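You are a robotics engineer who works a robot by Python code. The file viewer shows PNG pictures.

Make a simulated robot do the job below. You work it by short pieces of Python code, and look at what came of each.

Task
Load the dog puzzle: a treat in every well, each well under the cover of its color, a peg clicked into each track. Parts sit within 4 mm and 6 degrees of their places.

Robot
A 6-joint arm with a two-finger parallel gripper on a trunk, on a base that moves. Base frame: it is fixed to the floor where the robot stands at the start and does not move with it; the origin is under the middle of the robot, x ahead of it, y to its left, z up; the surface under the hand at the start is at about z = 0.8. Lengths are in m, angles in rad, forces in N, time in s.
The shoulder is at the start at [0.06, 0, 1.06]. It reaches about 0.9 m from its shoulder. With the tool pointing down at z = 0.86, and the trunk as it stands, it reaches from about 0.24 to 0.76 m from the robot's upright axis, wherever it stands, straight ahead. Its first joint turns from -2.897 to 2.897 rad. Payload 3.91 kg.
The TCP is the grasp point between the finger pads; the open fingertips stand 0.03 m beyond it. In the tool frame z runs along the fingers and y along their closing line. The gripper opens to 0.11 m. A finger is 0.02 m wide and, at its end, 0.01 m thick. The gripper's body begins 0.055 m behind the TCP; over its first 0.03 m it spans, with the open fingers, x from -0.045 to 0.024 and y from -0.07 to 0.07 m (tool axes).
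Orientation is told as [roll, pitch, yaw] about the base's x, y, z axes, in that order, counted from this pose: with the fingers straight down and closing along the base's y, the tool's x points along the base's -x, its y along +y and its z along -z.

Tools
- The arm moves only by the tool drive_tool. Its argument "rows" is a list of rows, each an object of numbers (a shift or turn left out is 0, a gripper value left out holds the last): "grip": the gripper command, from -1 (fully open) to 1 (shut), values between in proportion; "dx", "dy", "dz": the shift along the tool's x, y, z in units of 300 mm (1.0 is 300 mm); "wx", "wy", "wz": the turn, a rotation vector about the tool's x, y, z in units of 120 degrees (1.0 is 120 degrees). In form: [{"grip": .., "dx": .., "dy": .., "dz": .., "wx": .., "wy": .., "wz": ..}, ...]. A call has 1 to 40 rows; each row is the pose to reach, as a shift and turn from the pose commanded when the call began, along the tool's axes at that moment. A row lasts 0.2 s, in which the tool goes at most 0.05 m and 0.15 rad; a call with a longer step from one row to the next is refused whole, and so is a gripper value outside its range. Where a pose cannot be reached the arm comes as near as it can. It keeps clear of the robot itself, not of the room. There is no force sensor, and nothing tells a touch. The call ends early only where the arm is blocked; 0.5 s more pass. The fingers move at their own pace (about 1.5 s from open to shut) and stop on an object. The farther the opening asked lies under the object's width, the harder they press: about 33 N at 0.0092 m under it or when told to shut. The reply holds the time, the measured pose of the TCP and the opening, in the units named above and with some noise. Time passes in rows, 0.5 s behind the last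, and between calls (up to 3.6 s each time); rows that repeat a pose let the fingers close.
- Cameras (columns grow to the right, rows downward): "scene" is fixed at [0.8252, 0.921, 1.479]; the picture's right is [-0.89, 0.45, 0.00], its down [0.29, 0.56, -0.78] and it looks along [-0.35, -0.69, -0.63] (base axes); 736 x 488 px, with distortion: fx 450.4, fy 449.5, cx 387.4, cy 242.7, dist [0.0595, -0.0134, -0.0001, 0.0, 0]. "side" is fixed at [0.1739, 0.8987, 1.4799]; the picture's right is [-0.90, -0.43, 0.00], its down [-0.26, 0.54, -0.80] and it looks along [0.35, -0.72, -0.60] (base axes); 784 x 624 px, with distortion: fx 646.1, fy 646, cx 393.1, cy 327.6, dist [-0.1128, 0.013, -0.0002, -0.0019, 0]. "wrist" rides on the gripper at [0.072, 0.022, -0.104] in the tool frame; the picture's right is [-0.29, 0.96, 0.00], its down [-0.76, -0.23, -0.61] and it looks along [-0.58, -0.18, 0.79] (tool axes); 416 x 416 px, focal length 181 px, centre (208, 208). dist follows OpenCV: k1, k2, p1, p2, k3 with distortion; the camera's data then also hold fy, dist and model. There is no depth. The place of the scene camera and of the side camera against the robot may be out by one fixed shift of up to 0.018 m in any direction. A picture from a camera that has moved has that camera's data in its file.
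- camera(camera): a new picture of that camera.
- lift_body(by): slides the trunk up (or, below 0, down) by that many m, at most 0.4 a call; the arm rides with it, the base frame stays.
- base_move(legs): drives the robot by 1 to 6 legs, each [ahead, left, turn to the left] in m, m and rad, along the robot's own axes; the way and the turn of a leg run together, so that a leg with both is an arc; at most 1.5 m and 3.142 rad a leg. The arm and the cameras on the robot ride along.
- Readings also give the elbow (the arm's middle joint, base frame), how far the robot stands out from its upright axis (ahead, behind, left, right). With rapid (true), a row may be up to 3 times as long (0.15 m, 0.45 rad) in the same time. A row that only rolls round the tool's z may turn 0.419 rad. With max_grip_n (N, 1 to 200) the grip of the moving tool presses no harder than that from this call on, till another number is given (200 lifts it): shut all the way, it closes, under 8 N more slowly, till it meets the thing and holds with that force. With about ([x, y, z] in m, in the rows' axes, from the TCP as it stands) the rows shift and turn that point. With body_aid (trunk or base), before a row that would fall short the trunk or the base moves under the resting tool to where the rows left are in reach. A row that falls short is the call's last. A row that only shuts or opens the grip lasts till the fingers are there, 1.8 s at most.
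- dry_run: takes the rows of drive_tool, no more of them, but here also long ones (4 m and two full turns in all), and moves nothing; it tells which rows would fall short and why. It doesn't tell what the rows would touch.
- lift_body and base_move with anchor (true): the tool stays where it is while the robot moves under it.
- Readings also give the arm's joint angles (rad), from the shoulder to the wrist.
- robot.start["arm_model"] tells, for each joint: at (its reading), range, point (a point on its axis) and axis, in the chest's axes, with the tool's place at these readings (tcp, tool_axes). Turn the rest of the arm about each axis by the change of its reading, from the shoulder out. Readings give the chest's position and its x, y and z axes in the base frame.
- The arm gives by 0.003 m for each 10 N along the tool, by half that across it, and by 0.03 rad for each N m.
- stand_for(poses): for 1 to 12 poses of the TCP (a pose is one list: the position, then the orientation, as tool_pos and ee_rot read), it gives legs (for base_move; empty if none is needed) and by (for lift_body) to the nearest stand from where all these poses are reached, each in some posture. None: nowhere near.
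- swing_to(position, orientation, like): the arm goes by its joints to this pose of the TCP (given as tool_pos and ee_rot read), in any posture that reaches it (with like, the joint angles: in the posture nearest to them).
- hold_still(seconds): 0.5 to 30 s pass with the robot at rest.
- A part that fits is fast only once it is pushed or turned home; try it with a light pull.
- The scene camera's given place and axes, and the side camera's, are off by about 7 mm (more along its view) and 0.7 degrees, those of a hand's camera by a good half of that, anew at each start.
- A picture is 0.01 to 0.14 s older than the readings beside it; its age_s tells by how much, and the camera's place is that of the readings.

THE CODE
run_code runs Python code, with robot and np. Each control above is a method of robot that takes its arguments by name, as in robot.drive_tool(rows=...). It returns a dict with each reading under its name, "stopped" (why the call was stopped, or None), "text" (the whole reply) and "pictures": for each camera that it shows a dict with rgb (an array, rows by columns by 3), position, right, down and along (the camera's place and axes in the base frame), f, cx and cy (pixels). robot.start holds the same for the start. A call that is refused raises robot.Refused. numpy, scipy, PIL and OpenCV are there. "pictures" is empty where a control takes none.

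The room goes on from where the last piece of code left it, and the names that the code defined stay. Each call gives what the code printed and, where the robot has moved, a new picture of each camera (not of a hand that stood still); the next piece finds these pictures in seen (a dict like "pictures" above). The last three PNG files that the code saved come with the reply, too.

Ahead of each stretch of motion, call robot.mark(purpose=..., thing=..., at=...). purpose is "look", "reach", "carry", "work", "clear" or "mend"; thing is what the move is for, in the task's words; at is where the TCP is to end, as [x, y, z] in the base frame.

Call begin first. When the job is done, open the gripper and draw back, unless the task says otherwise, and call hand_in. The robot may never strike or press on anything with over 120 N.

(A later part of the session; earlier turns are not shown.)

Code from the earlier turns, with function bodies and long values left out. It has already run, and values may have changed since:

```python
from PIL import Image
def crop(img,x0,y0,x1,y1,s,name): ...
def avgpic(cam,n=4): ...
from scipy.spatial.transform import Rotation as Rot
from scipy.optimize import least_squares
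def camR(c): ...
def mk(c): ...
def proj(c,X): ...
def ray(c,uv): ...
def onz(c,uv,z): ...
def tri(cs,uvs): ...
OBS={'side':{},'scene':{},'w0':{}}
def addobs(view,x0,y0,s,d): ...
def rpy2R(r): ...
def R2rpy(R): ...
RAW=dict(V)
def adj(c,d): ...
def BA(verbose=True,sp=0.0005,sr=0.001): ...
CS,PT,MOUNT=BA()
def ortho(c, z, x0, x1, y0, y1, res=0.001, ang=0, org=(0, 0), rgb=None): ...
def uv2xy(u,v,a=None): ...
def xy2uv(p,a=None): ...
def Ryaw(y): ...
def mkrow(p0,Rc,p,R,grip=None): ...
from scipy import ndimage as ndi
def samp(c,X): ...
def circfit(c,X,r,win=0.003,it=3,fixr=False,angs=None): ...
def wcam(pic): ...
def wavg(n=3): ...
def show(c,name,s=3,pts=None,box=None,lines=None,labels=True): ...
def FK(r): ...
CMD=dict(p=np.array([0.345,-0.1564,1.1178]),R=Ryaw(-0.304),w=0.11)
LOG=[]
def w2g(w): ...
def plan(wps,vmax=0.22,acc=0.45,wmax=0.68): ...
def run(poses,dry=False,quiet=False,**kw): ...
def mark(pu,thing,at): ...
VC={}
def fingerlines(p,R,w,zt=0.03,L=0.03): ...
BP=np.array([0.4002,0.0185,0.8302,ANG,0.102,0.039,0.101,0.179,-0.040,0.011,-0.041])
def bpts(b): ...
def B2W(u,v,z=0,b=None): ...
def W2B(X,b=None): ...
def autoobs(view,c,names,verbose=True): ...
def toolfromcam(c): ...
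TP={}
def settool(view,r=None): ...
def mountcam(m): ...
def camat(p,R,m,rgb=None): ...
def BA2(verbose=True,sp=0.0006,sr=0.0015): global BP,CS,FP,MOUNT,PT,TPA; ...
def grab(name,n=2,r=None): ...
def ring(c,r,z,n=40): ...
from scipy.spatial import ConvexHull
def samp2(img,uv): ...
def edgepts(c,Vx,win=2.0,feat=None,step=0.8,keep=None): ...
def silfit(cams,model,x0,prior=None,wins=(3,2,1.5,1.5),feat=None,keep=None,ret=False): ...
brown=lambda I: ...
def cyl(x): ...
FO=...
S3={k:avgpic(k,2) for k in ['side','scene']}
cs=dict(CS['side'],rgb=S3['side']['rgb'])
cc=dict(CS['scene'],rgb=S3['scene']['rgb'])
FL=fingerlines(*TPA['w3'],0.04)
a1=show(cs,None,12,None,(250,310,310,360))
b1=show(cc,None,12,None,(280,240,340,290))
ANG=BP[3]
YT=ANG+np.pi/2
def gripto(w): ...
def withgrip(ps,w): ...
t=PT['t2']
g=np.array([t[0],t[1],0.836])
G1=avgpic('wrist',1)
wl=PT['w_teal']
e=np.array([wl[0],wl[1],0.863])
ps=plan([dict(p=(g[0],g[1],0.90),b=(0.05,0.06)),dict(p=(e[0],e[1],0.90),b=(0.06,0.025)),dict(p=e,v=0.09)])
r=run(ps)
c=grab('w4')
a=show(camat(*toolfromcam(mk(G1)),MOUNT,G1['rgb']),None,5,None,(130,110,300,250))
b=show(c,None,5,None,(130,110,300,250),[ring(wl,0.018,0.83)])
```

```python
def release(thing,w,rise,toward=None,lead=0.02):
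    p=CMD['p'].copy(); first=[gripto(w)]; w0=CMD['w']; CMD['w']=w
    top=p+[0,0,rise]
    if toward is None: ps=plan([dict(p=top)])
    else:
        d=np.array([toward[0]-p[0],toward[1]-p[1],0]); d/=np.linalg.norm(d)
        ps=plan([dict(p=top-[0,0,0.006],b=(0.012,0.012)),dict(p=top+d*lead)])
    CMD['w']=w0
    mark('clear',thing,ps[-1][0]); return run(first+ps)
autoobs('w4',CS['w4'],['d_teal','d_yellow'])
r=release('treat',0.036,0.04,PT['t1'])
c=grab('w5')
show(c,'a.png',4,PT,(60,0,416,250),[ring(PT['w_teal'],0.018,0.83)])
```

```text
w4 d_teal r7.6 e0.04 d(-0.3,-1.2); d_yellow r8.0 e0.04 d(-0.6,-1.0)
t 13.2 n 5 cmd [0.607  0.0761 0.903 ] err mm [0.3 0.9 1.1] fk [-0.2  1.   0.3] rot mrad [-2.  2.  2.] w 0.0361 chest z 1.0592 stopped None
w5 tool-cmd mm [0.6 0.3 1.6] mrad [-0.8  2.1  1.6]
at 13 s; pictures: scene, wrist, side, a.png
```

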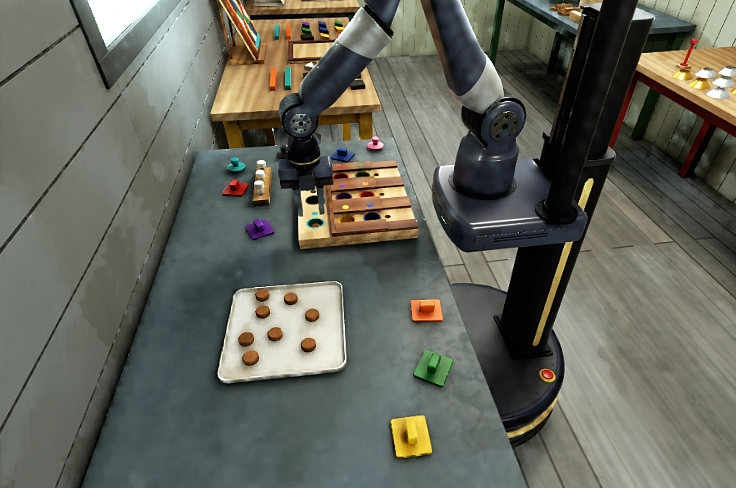

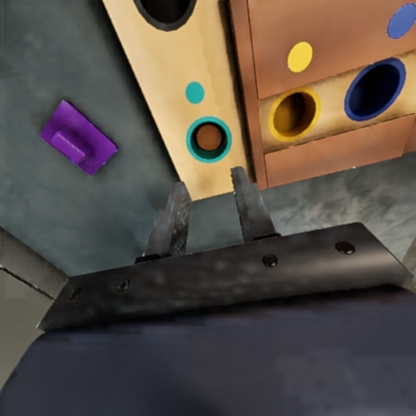

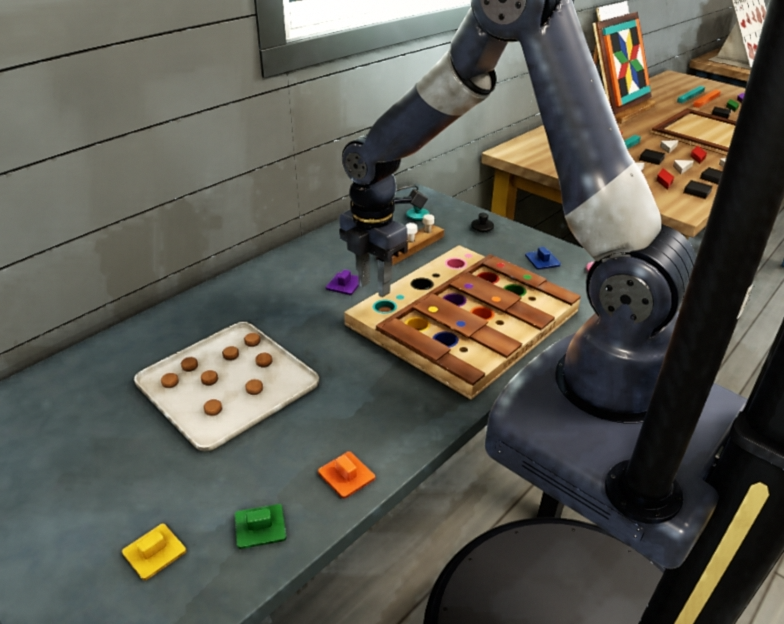

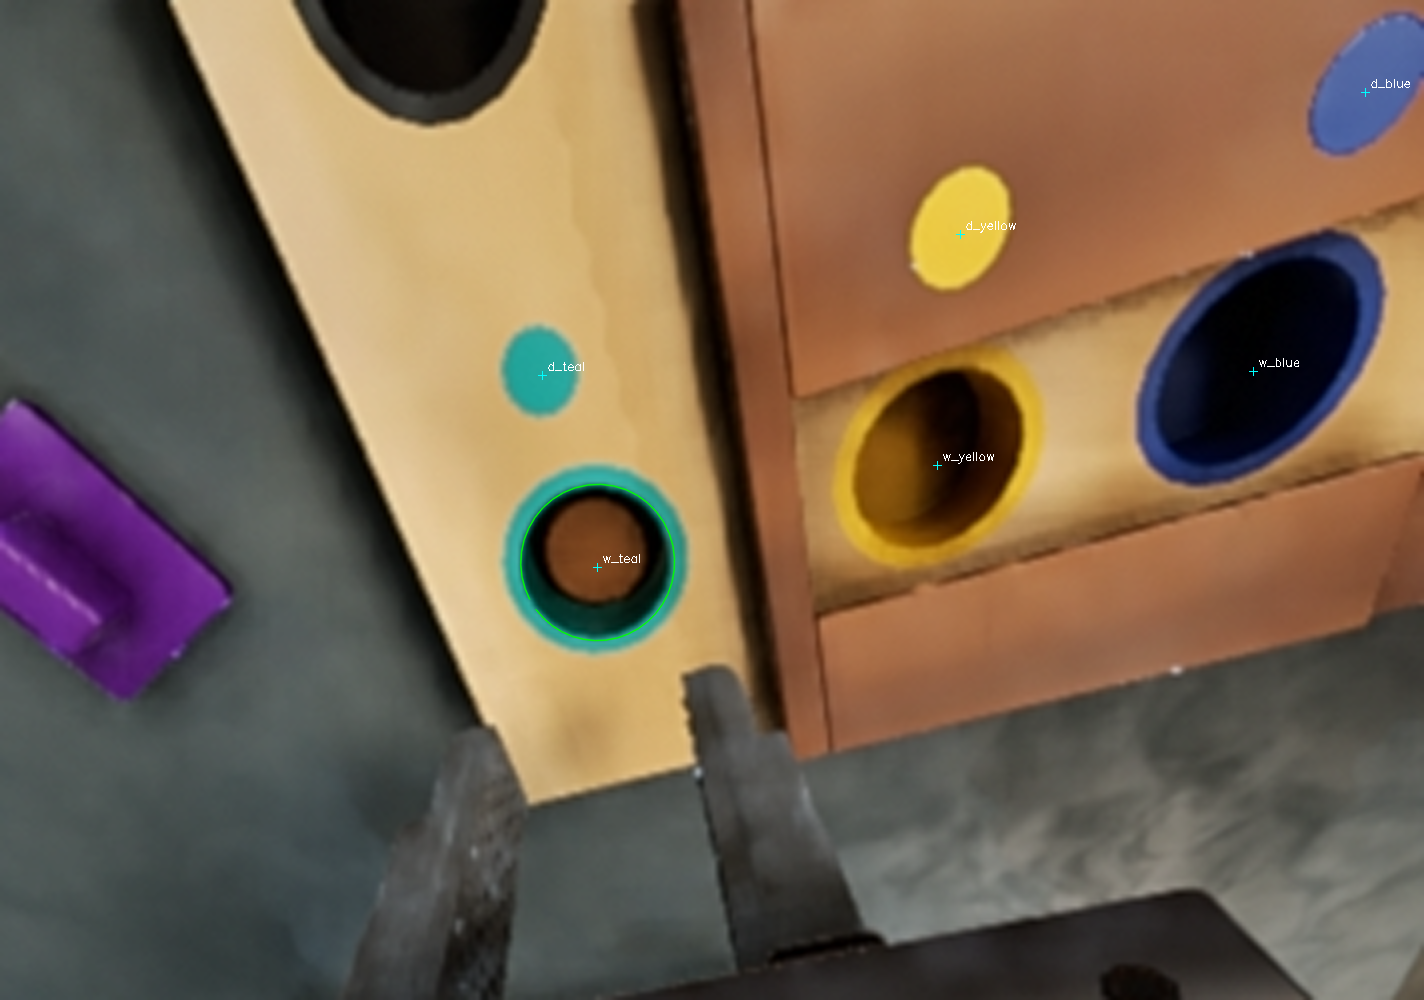

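```python
autoobs('w5',CS['w5'],['d_teal','d_yellow','w_teal','w_blue'])
NV=[6]
def nextview():
    n='w%d'%NV[0]; NV[0]+=1; return n,grab(n)
TV={}
def treat(ti,col,nxt):
    t=PT['t%d'%ti]; g=np.array([t[0]-0.0003,t[1]-0.0003,0.8355])
    ps=withgrip(plan([dict(p=(g[0],g[1],0.895),yaw=YT,w=0.036,b=(0.07,0.035)),dict(p=g,v=0.10)]),0.022)
    assert 'every' in run(ps,dry=True), run(ps,dry=True)
    mark('reach','treat',g); r=run(ps)
    assert 0.0235<r['width']<0.028
    wl=PT['w_'+col]; e=np.array([wl[0]-0.0004,wl[1]-0.0008,0.8625])
    ps=plan([dict(p=(g[0],g[1],0.902),b=(0.05,0.06)),dict(p=(e[0],e[1],0.902),b=(0.06,0.026)),dict(p=e,v=0.09)])
    mark('carry','treat',e); r=run(ps)
    assert 0.0235<r['width']<0.028
    n1,c1=nextview()
    release('treat',0.035,0.04,nxt)
    n2,c2=nextview(); TV[col]=(n1,n2)
    return np.hstack([show(c1,None,2,None,(0,0,416,260)),show(c2,None,2,None,(0,0,416,260))])
a=treat(1,'black',PT['t0']); b=treat(0,'pink',PT['t4'])
Image.fromarray(np.vstack([a,b])).save('a.png')
```

```text
w5 d_teal r7.5 e0.04 d(0.2,-0.7); d_yellow r8.0 e0.05 d(-0.1,-0.6); w_teal r21.4 e0.06 d(0.2,-0.5); w_blue r21.6 e0.11 d(-0.2,-0.3)
t 16.0 n 11 cmd [0.7191 0.2541 0.8355] err mm [-1.4  1.   9. ] fk [-1.8  2.  10.3] rot mrad [ 8. 18.  2.] w 0.0233 chest z 1.0607 stopped None
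Traceback (most recent call last):
  File "code18", line 21, in <module>
    a=treat(1,'black',PT['t0']); b=treat(0,'pink',PT['t4'])
  File "code18", line 12, in treat
    assert 0.0235<r['width']<0.028
           ^^^^^^^^^^^^^^^^^^^^^^^
AssertionError
at 16 s; pictures: scene, wrist, side
```

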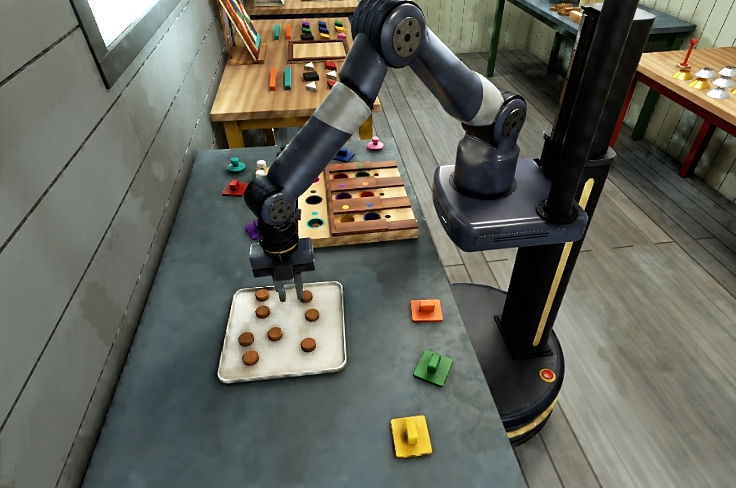

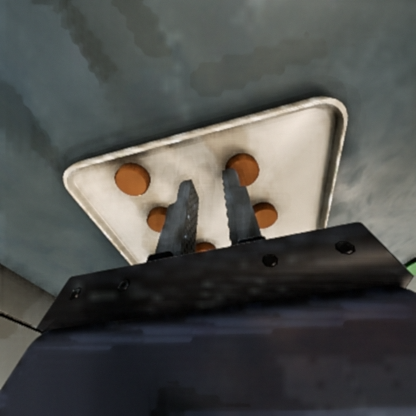

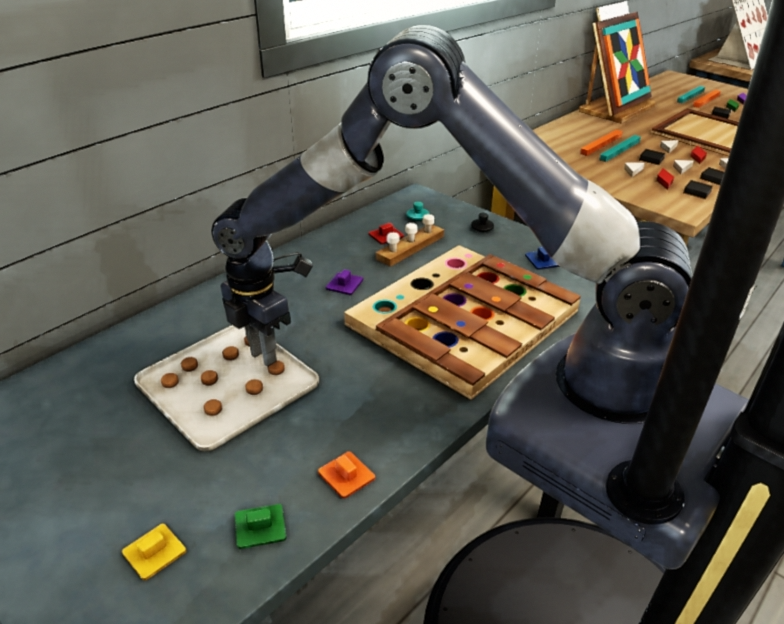

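```python
c=grab('x0')
S={k:avgpic(k,1) for k in ['side','scene']}
cs=dict(CS['side'],rgb=S['side']['rgb']); cc=dict(CS['scene'],rgb=S['scene']['rgb'])
RL=[ring(PT['t%d'%i],0.0133,0.8142) for i in range(9)]
a=show(cs,None,7,None,(200,310,330,420),RL); b=show(cc,None,7,None,(235,260,350,370),RL)
Image.fromarray(np.hstack([a,b])).save('a.png')
show(c,'b.png',5,None,(60,90,360,260),RL)
sv=dict(CMD); CMD.update(LOG[-2]['cmd'])
t=PT['t1']; g=np.array([t[0]-0.0003,t[1]-0.0003,0.8355])
for p,R,w in withgrip(plan([dict(p=(g[0],g[1],0.895),yaw=YT,w=0.036,b=(0.07,0.035)),dict(p=g,v=0.10)]),0.022): print(((p-g)*1e3).round(1),w)
CMD.update(sv)
print(LOG[-1]['r']['text'])
```

```text
x0 tool-cmd mm [-1.5  0.8 10.2] mrad [ 6.2 17.5  2.2]
[-108.1 -171.6   67.2] 0.036
[ -96.1 -152.5   66.4] 0.036
[ -76.4 -121.3   65. ] 0.036
[-55.  -87.3  63.4] 0.036
[-33.5 -53.3  61.8] 0.036
[-13.9 -22.   55.2] 0.036
[-3.3 -5.2 42.4] 0.036
[-0.  -0.  25.5] 0.036
[0.  0.  7.5] 0.036
[0. 0. 0.] 0.036
[0. 0. 0.] 0.022
clock: 16.0
tool_pos: [0.7177, 0.2551, 0.8445]
ee_rot: [0.019, -0.002, 1.268]
width: 0.0233
joint angles: [-0.485, 1.012, 0.0, 1.215, 0.012, 0.932, -1.094]
elbow: [0.4813, 0.2094, 1.2788]
joints allow a turn about the tool's z of: [4.014, -1.92]
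trunk travel left (down, up): [-0.5, 0.09]
robot x, y, heading: [0.1301, 0.1787, -0.301]
stands out: [0.595, 0.296, 0.306, 0.296]
chest position: [0.1321, 0.1755, 1.0607]
chest axes: [[0.9542, -0.2991, 0.0006], [0.2991, 0.9542, -0.0006], [-0.0004, 0.0007, 1.0]]
at 16 s; pictures: a.png, b.png
```

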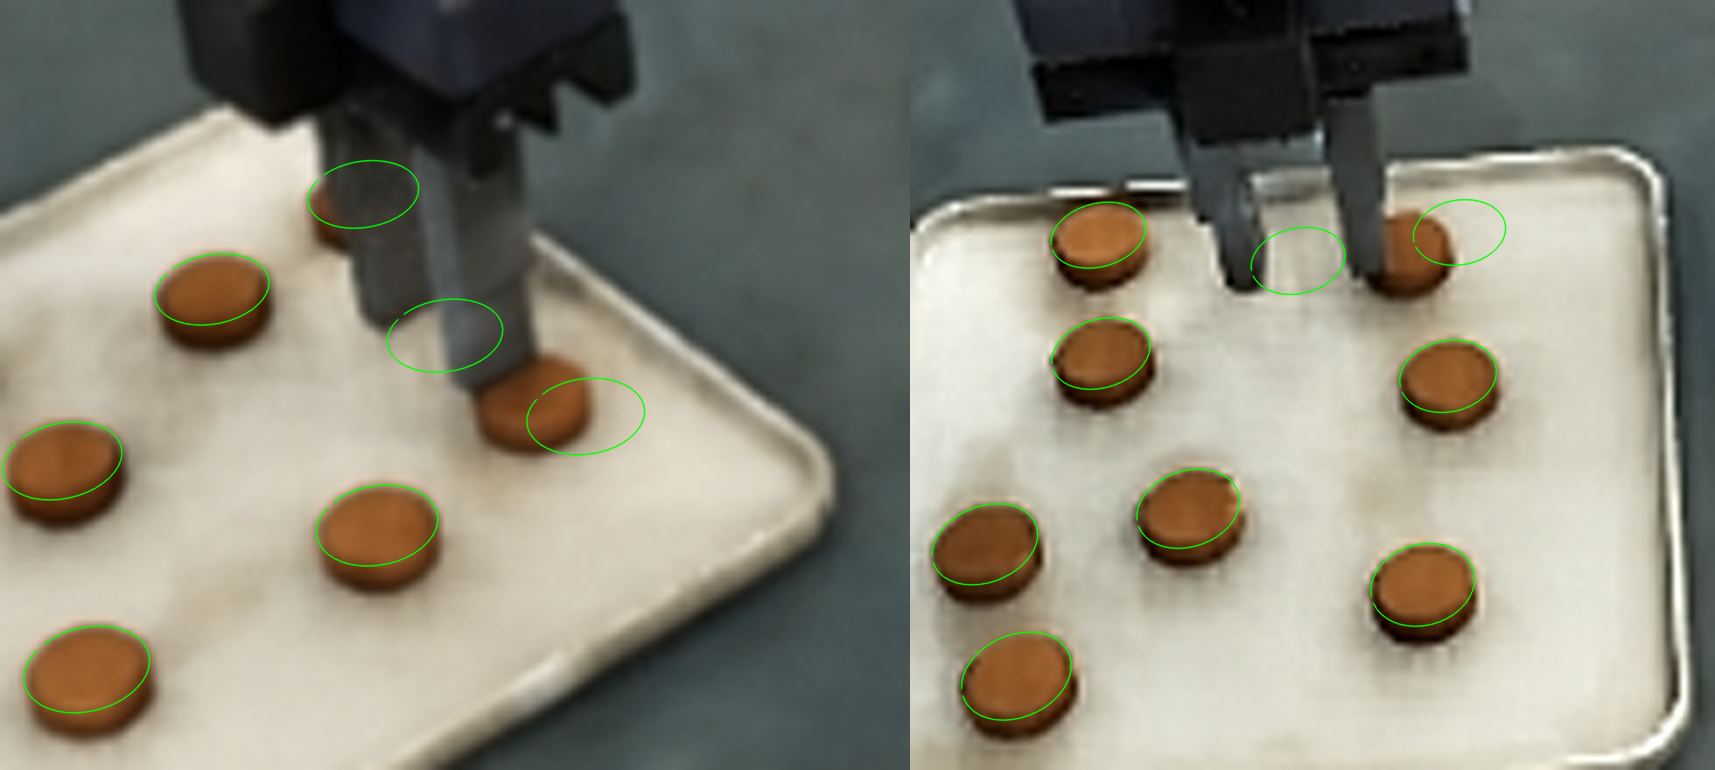

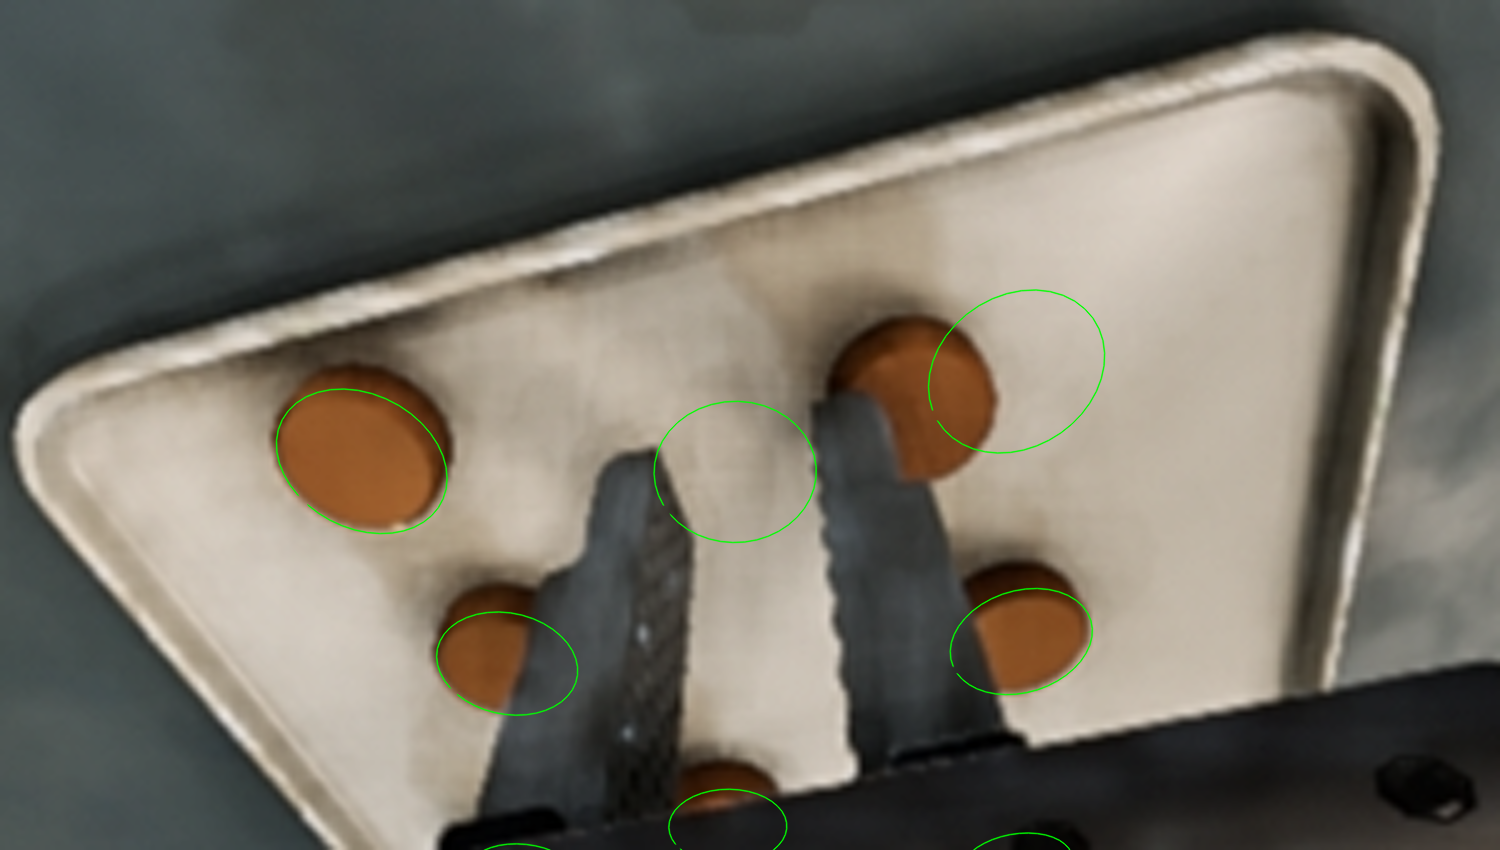

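```python
x,e=silfit([cc],lambda y:cyl([y[0],y[1],0.8142,0.0133,0.009]),onz(cc,(235+(1405-910)/7,260+245/7),0.8142)[:2],feat=brown); print(x,e)
p=CMD['p']
ps=plan([dict(p=(p[0],p[1],0.858),w=0.022,b=(0.004,0.004)),dict(p=(p[0]-0.004,p[1],0.866),b=0.004),dict(p=(x[0],x[1],0.872),w=0.042)])
mark('mend','treat',ps[-1][0]); r=run(ps)
c=grab('x1')
y,e=silfit([c],lambda y:cyl([y[0],y[1],0.8142,0.0133,0.009]),x,feat=brown); print(y,e)
show(c,'b.png',5,None,(60,90,360,260),RL+[ring(y,0.0133,0.8142)])
```

```text
[0.6905 0.2623] [0.14]
t 17.2 n 4 cmd [0.6905 0.2623 0.872 ] err mm [ 1.7 -1.1  1. ] fk [-0.9  0.4  0. ] rot mrad [-2.  2.  2.] w 0.0422 chest z 1.06 stopped None
x1 tool-cmd mm [ 1.4 -0.4  1.1] mrad [-0.1  3.9  2. ]
[0.6903 0.2616] [0.15]
at 17 s; pictures: scene, wrist, side, b.png
```

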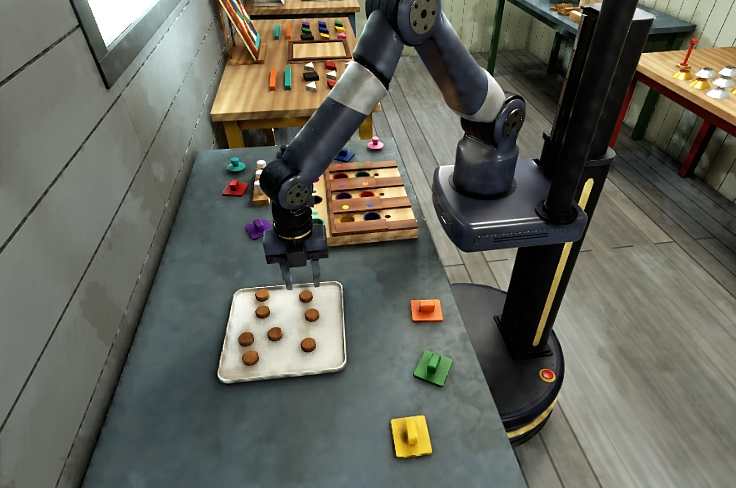

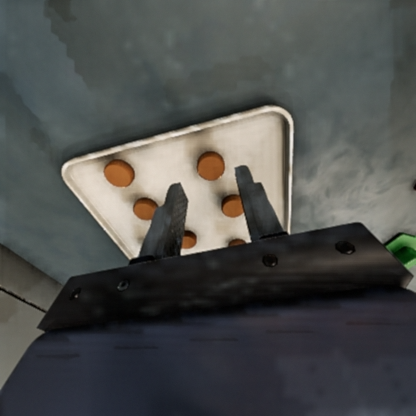

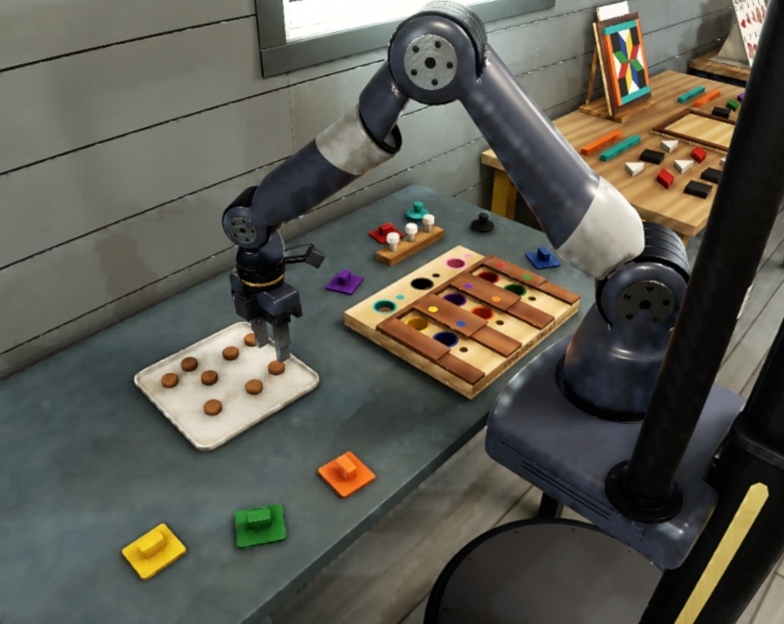

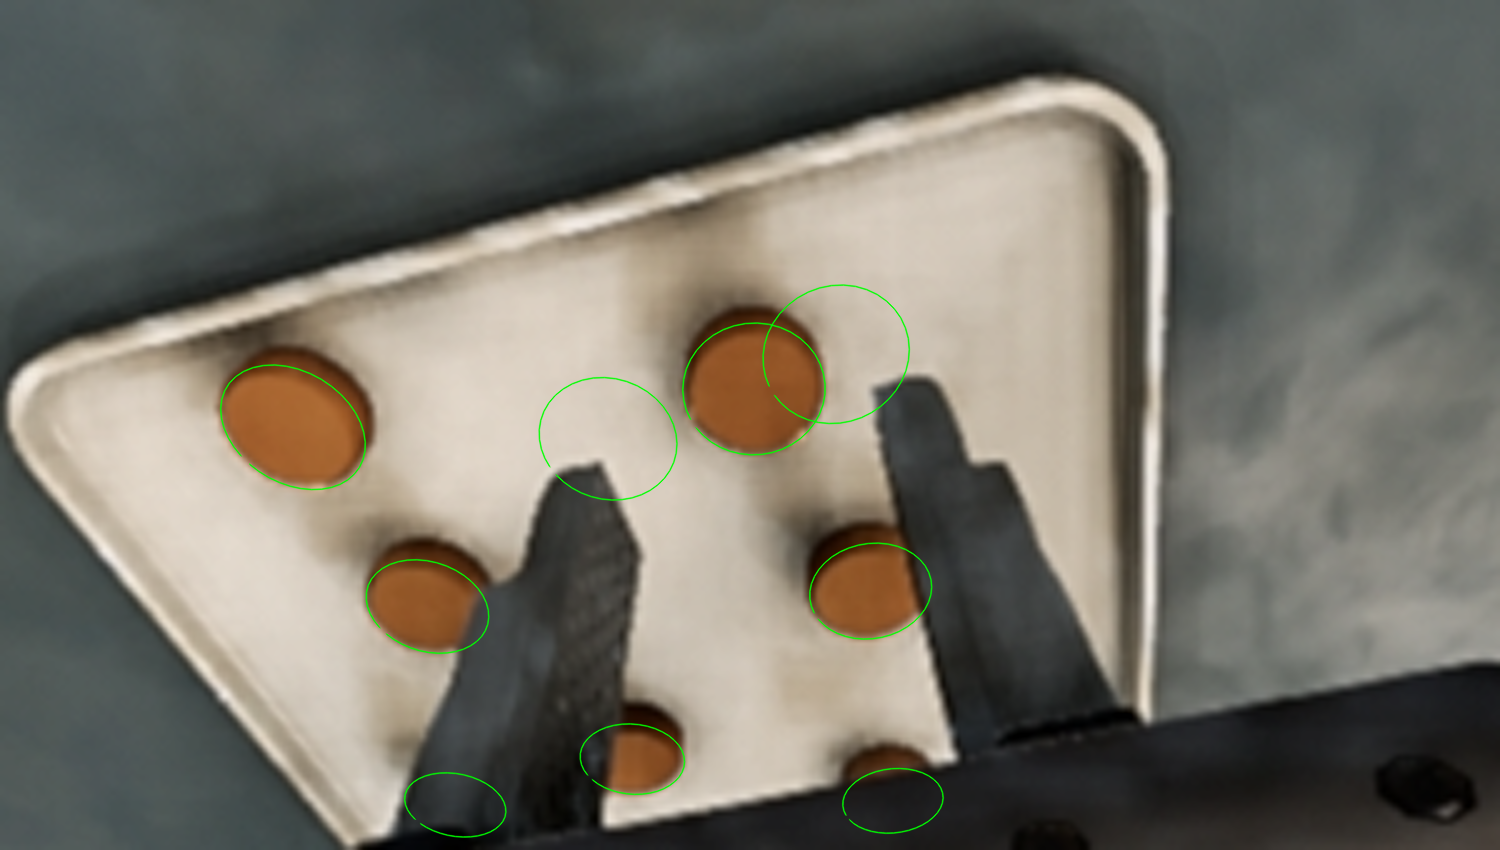

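```python
def zerr(r): return (r['tool_pos'][2]+FK(r)[0][2])/2-CMD['p'][2]
def treat_grab(ps,purpose='reach'):
    g=ps[-1][0]
    assert 'every' in run(ps,dry=True), run(ps,dry=True)
    mark(purpose,'treat',g); r=run(ps)
    assert zerr(r)<0.003, 'hand stands high'
    r=run([gripto(0.022)])
    assert 0.024<r['width']<0.028
def treat_put(col,nxt):
    g=CMD['p']; wl=PT['w_'+col]; e=np.array([wl[0]-0.0004,wl[1]-0.0008,0.8625])
    ps=plan([dict(p=(g[0],g[1],0.908),b=(0.055,0.06)),dict(p=(e[0],e[1],0.908),b=(0.05,0.024)),dict(p=e,v=0.07)])
    mark('carry','treat',e); r=run(ps)
    assert 0.024<r['width']<0.028 and zerr(r)<0.003
    n1,c1=nextview()
    release('treat',0.035,0.042,nxt)
    n2,c2=nextview(); TV[col]=(n1,n2)
    return np.hstack([show(c1,None,2,None,(0,0,416,260)),show(c2,None,2,None,(0,0,416,260))])
def treat(ti,col,nxt,w=0.042):
    t=PT['t%d'%ti]; g=np.array([t[0]-0.0003,t[1]-0.0003,0.8355])
    treat_grab(plan([dict(p=(g[0],g[1],0.90),yaw=YT,w=w,b=(0.06,0.03)),dict(p=g,v=0.08)]))
    return treat_put(col,nxt)
treat_grab(plan([dict(p=(0.690,0.262,0.8355),v=0.08)]),'mend')
a=treat_put('black',PT['t0'])
Image.fromarray(a).save('a.png')
```

```text
t 18.5 n 4 cmd [0.69   0.262  0.8355] err mm [0.8 1.2 0.7] fk [-0.4  0.6  1. ] rot mrad [-1.  7.  2.] w 0.0422 chest z 1.06 stopped None
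t 19.2 n 1 cmd [0.69   0.262  0.8355] err mm [0.7 0.6 0. ] fk [-0.7  0.6  0.2] rot mrad [-2.  7.  2.] w 0.0252 chest z 1.06 stopped None
t 23.2 n 14 cmd [ 0.566  -0.0369  0.8625] err mm [ 0.1 -0.   1.1] fk [ 0.2 -0.   1.3] rot mrad [-1.  7.  2.] w 0.0252 chest z 1.0611 stopped None
w6 tool-cmd mm [0.2 0.1 0.7] mrad [0.  6.5 1.7]
t 24.8 n 5 cmd [ 0.5784 -0.0212  0.9045] err mm [ 1.6 -0.3 -0.2] fk [1.3 0.7 1.9] rot mrad [-4.  0.  3.] w 0.035 chest z 1.0611 stopped None
w7 tool-cmd mm [2.2 0.1 0.3] mrad [-3.9  0.2  0.4]
at 25 s; pictures: scene, wrist, side, a.png
```

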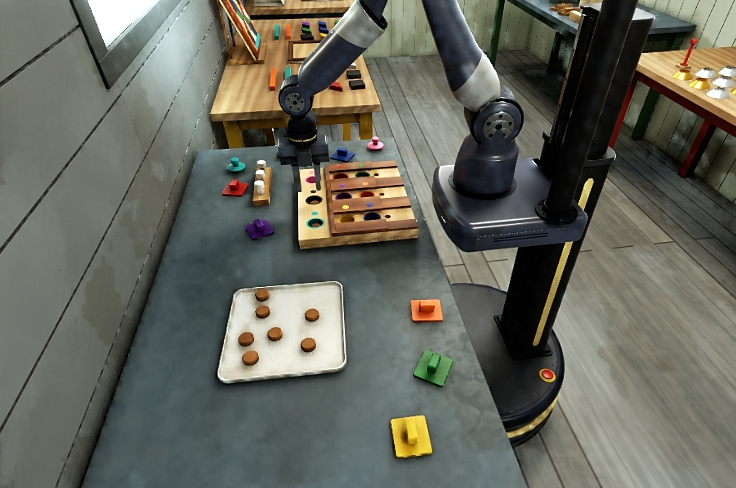

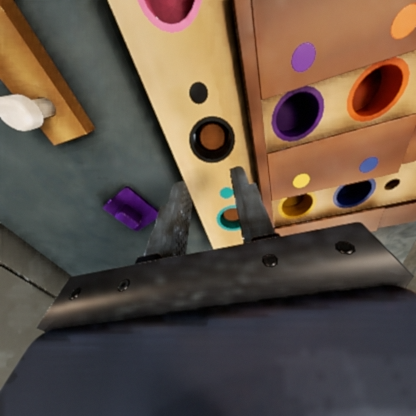

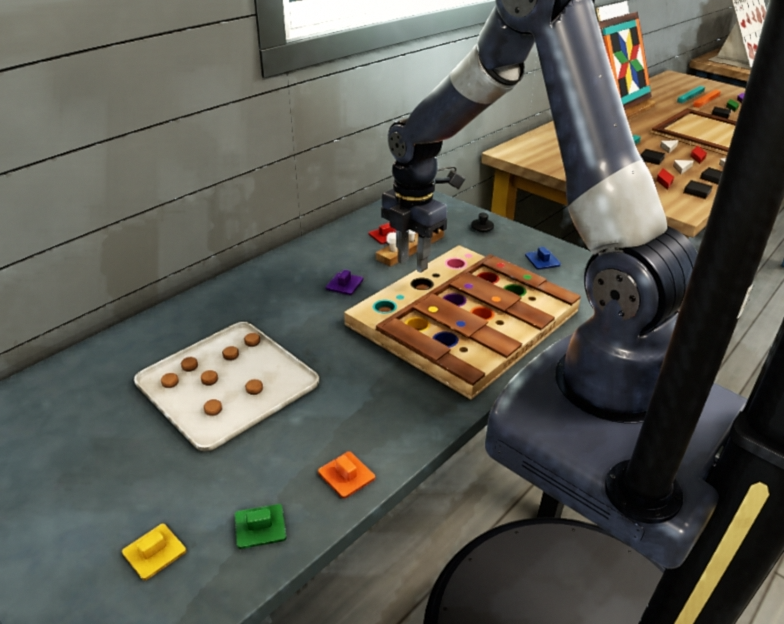

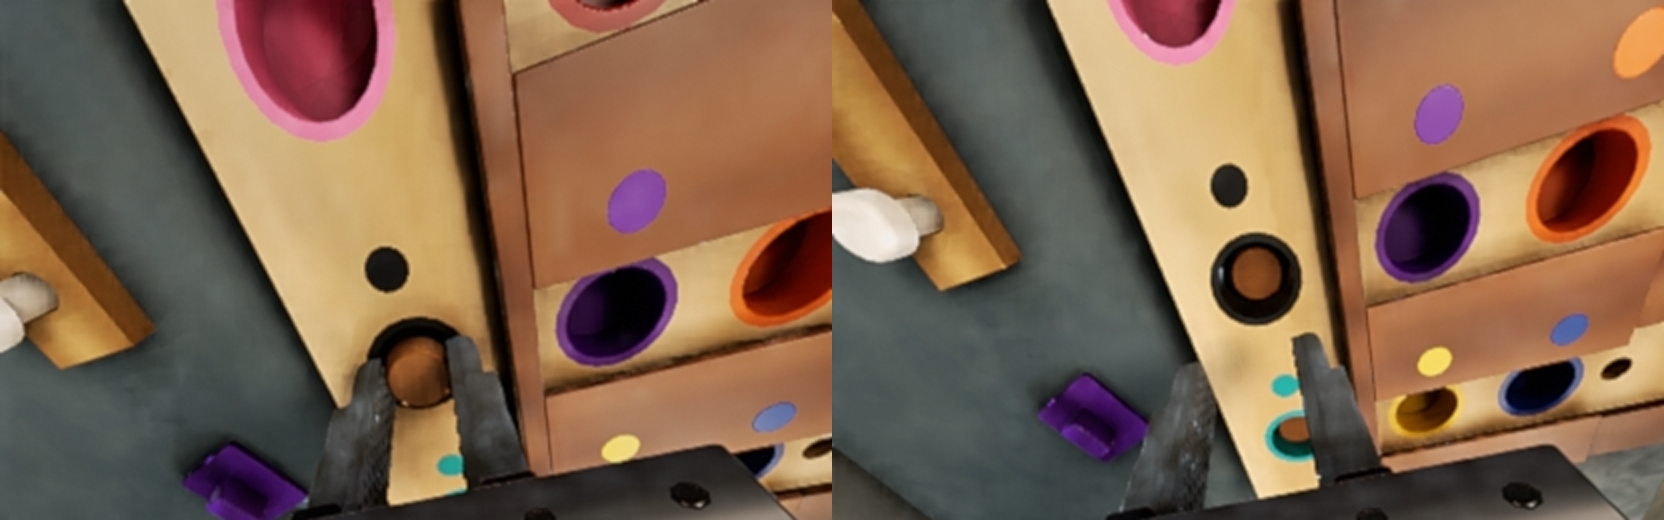

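```python
a=treat(0,'pink',PT['t4']); b=treat(4,'yellow',PT['t3'])
Image.fromarray(np.vstack([a,b])).save('a.png')
```

```text
t 28.3 n 13 cmd [0.7677 0.2184 0.8355] err mm [0.8 0.7 0. ] fk [ 0.4  0.5 -1.2] rot mrad [4. 2. 4.] w 0.042 chest z 1.0588 stopped None
t 29.1 n 1 cmd [0.7677 0.2184 0.8355] err mm [ 1.3 -0.7  0.5] fk [ 0.7  0.2 -0.3] rot mrad [2. 4. 3.] w 0.0254 chest z 1.0589 stopped None
t 33.4 n 16 cmd [ 0.536  -0.1322  0.8625] err mm [-0.1  0.3 -0.1] fk [ 0.3 -0.2 -0.3] rot mrad [3. 2. 2.] w 0.0254 chest z 1.0589 stopped None
w8 tool-cmd mm [0.3 0.6 0.4] mrad [3.7 3.3 1.6]
t 35.0 n 5 cmd [ 0.5427 -0.1134  0.9045] err mm [ 0.2 -0.7 -0.3] fk [ 0.  -0.5 -0.8] rot mrad [2. 3. 2.] w 0.0353 chest z 1.0589 stopped None
w9 tool-cmd mm [ 1.2 -0.9  0.6] mrad [2.1 4.5 2.4]
t 39.4 n 16 cmd [0.6951 0.3153 0.8355] err mm [0.  0.  0.2] fk [ 1.  -0.2 -0. ] rot mrad [-3.  5. -0.] w 0.0413 chest z 1.0596 stopped None
t 40.2 n 1 cmd [0.6951 0.3153 0.8355] err mm [-0.4  0.2  0.3] fk [ 0.6 -0.4 -0. ] rot mrad [-5.  6. -0.] w 0.0251 chest z 1.0596 stopped None
t 43.2 n 13 cmd [0.523  0.0814 0.8625] err mm [0.9 0.5 0.3] fk [ 0.7 -0.7  1.6] rot mrad [-2.  5. -0.] w 0.0251 chest z 1.0605 stopped None
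w10 tool-cmd mm [0.3 0.2 0.7] mrad [-0.5  5.3 -0.2]
t 45.1 n 5 cmd [0.5392 0.093  0.9045] err mm [-0.2  0.7  2. ] fk [ 0.3 -0.4  2. ] rot mrad [-3.  5. -0.] w 0.0353 chest z 1.0605 stopped None
w11 tool-cmd mm [-0.1  0.2  1.8] mrad [-1.9  5.4 -0.4]
at 45 s; pictures: scene, wrist, side, a.png
```

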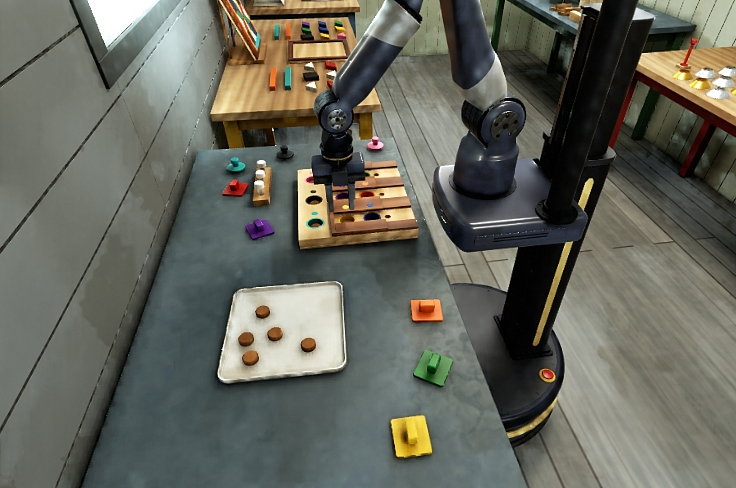

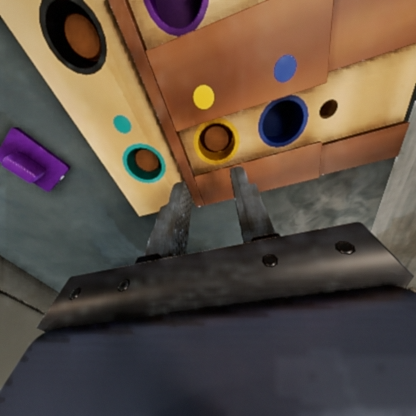

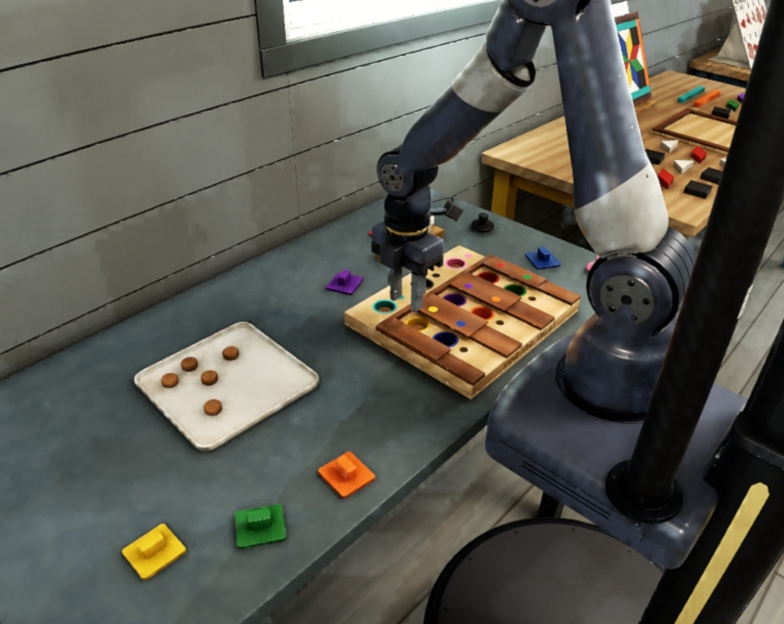

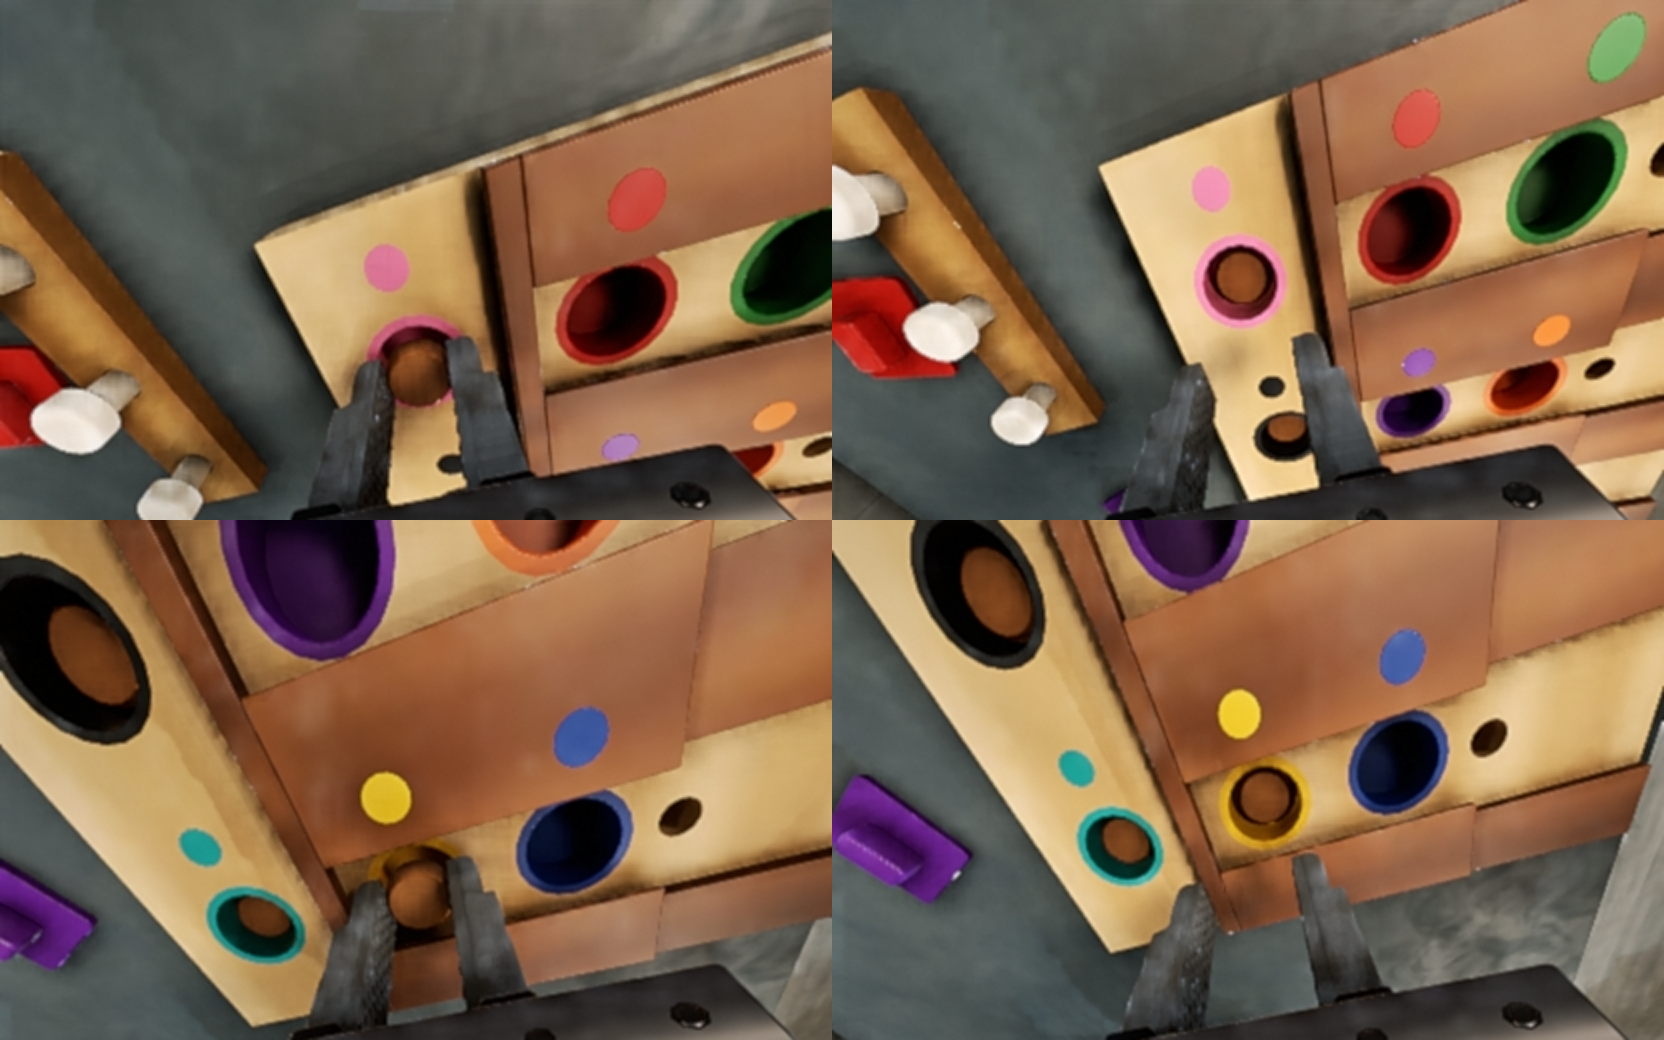

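```python
a=treat(3,'purple',PT['t6']); b=treat(6,'red',PT['t7'],0.04); d=treat(7,'green',PT['t5'])
Image.fromarray(np.vstack([a,b,d])).save('a.png')
```

```text
t 48.1 n 13 cmd [0.7786 0.2641 0.8355] err mm [1.2 1.3 0. ] fk [0.9 0.9 0.8] rot mrad [-5.  6. -0.] w 0.0424 chest z 1.0611 stopped None
t 48.8 n 1 cmd [0.7786 0.2641 0.8355] err mm [1.2 2.3 0.6] fk [ 1.3 -0.1  2. ] rot mrad [ 5.  2. -0.] w 0.0254 chest z 1.0612 stopped None
t 52.3 n 15 cmd [ 0.493  -0.014   0.8625] err mm [ 0.7 -0.6  1.1] fk [-0.8 -0.4  1.4] rot mrad [-0.  2. -2.] w 0.0254 chest z 1.0603 stopped None
w12 tool-cmd mm [0.9 0.2 1.2] mrad [-1.2  2.9 -2.3]
t 54.5 n 5 cmd [0.5071 0.0002 0.9045] err mm [-0.1  0.7 -1.4] fk [-0.8  1.  -0.3] rot mrad [-2.  5. -2.] w 0.0353 chest z 1.0602 stopped None
w13 tool-cmd mm [ 0.6  0.3 -0.7] mrad [-3.5  5.3 -1.8]
t 58.2 n 16 cmd [0.8222 0.3166 0.8355] err mm [ 1.3  1.2 -0.8] fk [ 1.2  0.2 -0.7] rot mrad [ 4.  2. -2.] w 0.0397 chest z 1.0602 stopped None
t 59.5 n 1 cmd [0.8222 0.3166 0.8355] err mm [1.8 1.7 0. ] fk [ 1.7  0.3 -0. ] rot mrad [ 2.  3. -2.] w 0.0253 chest z 1.0602 stopped None
t 64.4 n 19 cmd [ 0.4631 -0.1093  0.8625] err mm [-1.4  0.4 -0.4] fk [-0.1  1.2  0.8] rot mrad [ 4.  2. -2.] w 0.0253 chest z 1.0601 stopped None
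w14 tool-cmd mm [-0.8 -0.1  0.9] mrad [ 1.9  3.9 -2.7]
t 66.0 n 5 cmd [ 0.4752 -0.0934  0.9045] err mm [ 0.2  0.8 -0.1] fk [0.5 1.1 1.1] rot mrad [ 2.  3. -2.] w 0.0352 chest z 1.0601 stopped None
w15 tool-cmd mm [0.7 0.5 0.5] mrad [ 1.2  4.8 -2.8]
t 70.3 n 19 cmd [0.8246 0.3619 0.8355] err mm [ 0.4  2.8 -1.2] fk [ 0.8  2.7 -0.3] rot mrad [ 4.  4. -3.] w 0.0424 chest z 1.0607 stopped None
t 71.8 n 1 cmd [0.8246 0.3619 0.8355] err mm [ 1.   0.5 -0.4] fk [0.6 0.7 0.9] rot mrad [ 2.  4. -3.] w 0.0251 chest z 1.0607 stopped None
t 76.9 n 20 cmd [ 0.4049 -0.091   0.8625] err mm [0.3 0.7 0.9] fk [-0.9  1.8  1.6] rot mrad [ 4.  4. -3.] w 0.0251 chest z 1.0606 stopped None
w16 tool-cmd mm [0.6 0.9 1.2] mrad [ 3.7  4.  -3.3]
t 78.5 n 5 cmd [ 0.418  -0.076   0.9045] err mm [0.5 2.2 0.1] fk [-1.1  2.4  1.3] rot mrad [-2. -4. -2.] w 0.0351 chest z 1.0606 stopped None
w17 tool-cmd mm [0.2 1.4 0.2] mrad [-1.7 -2.3 -3.4]
at 79 s; pictures: scene, wrist, side, a.png
```

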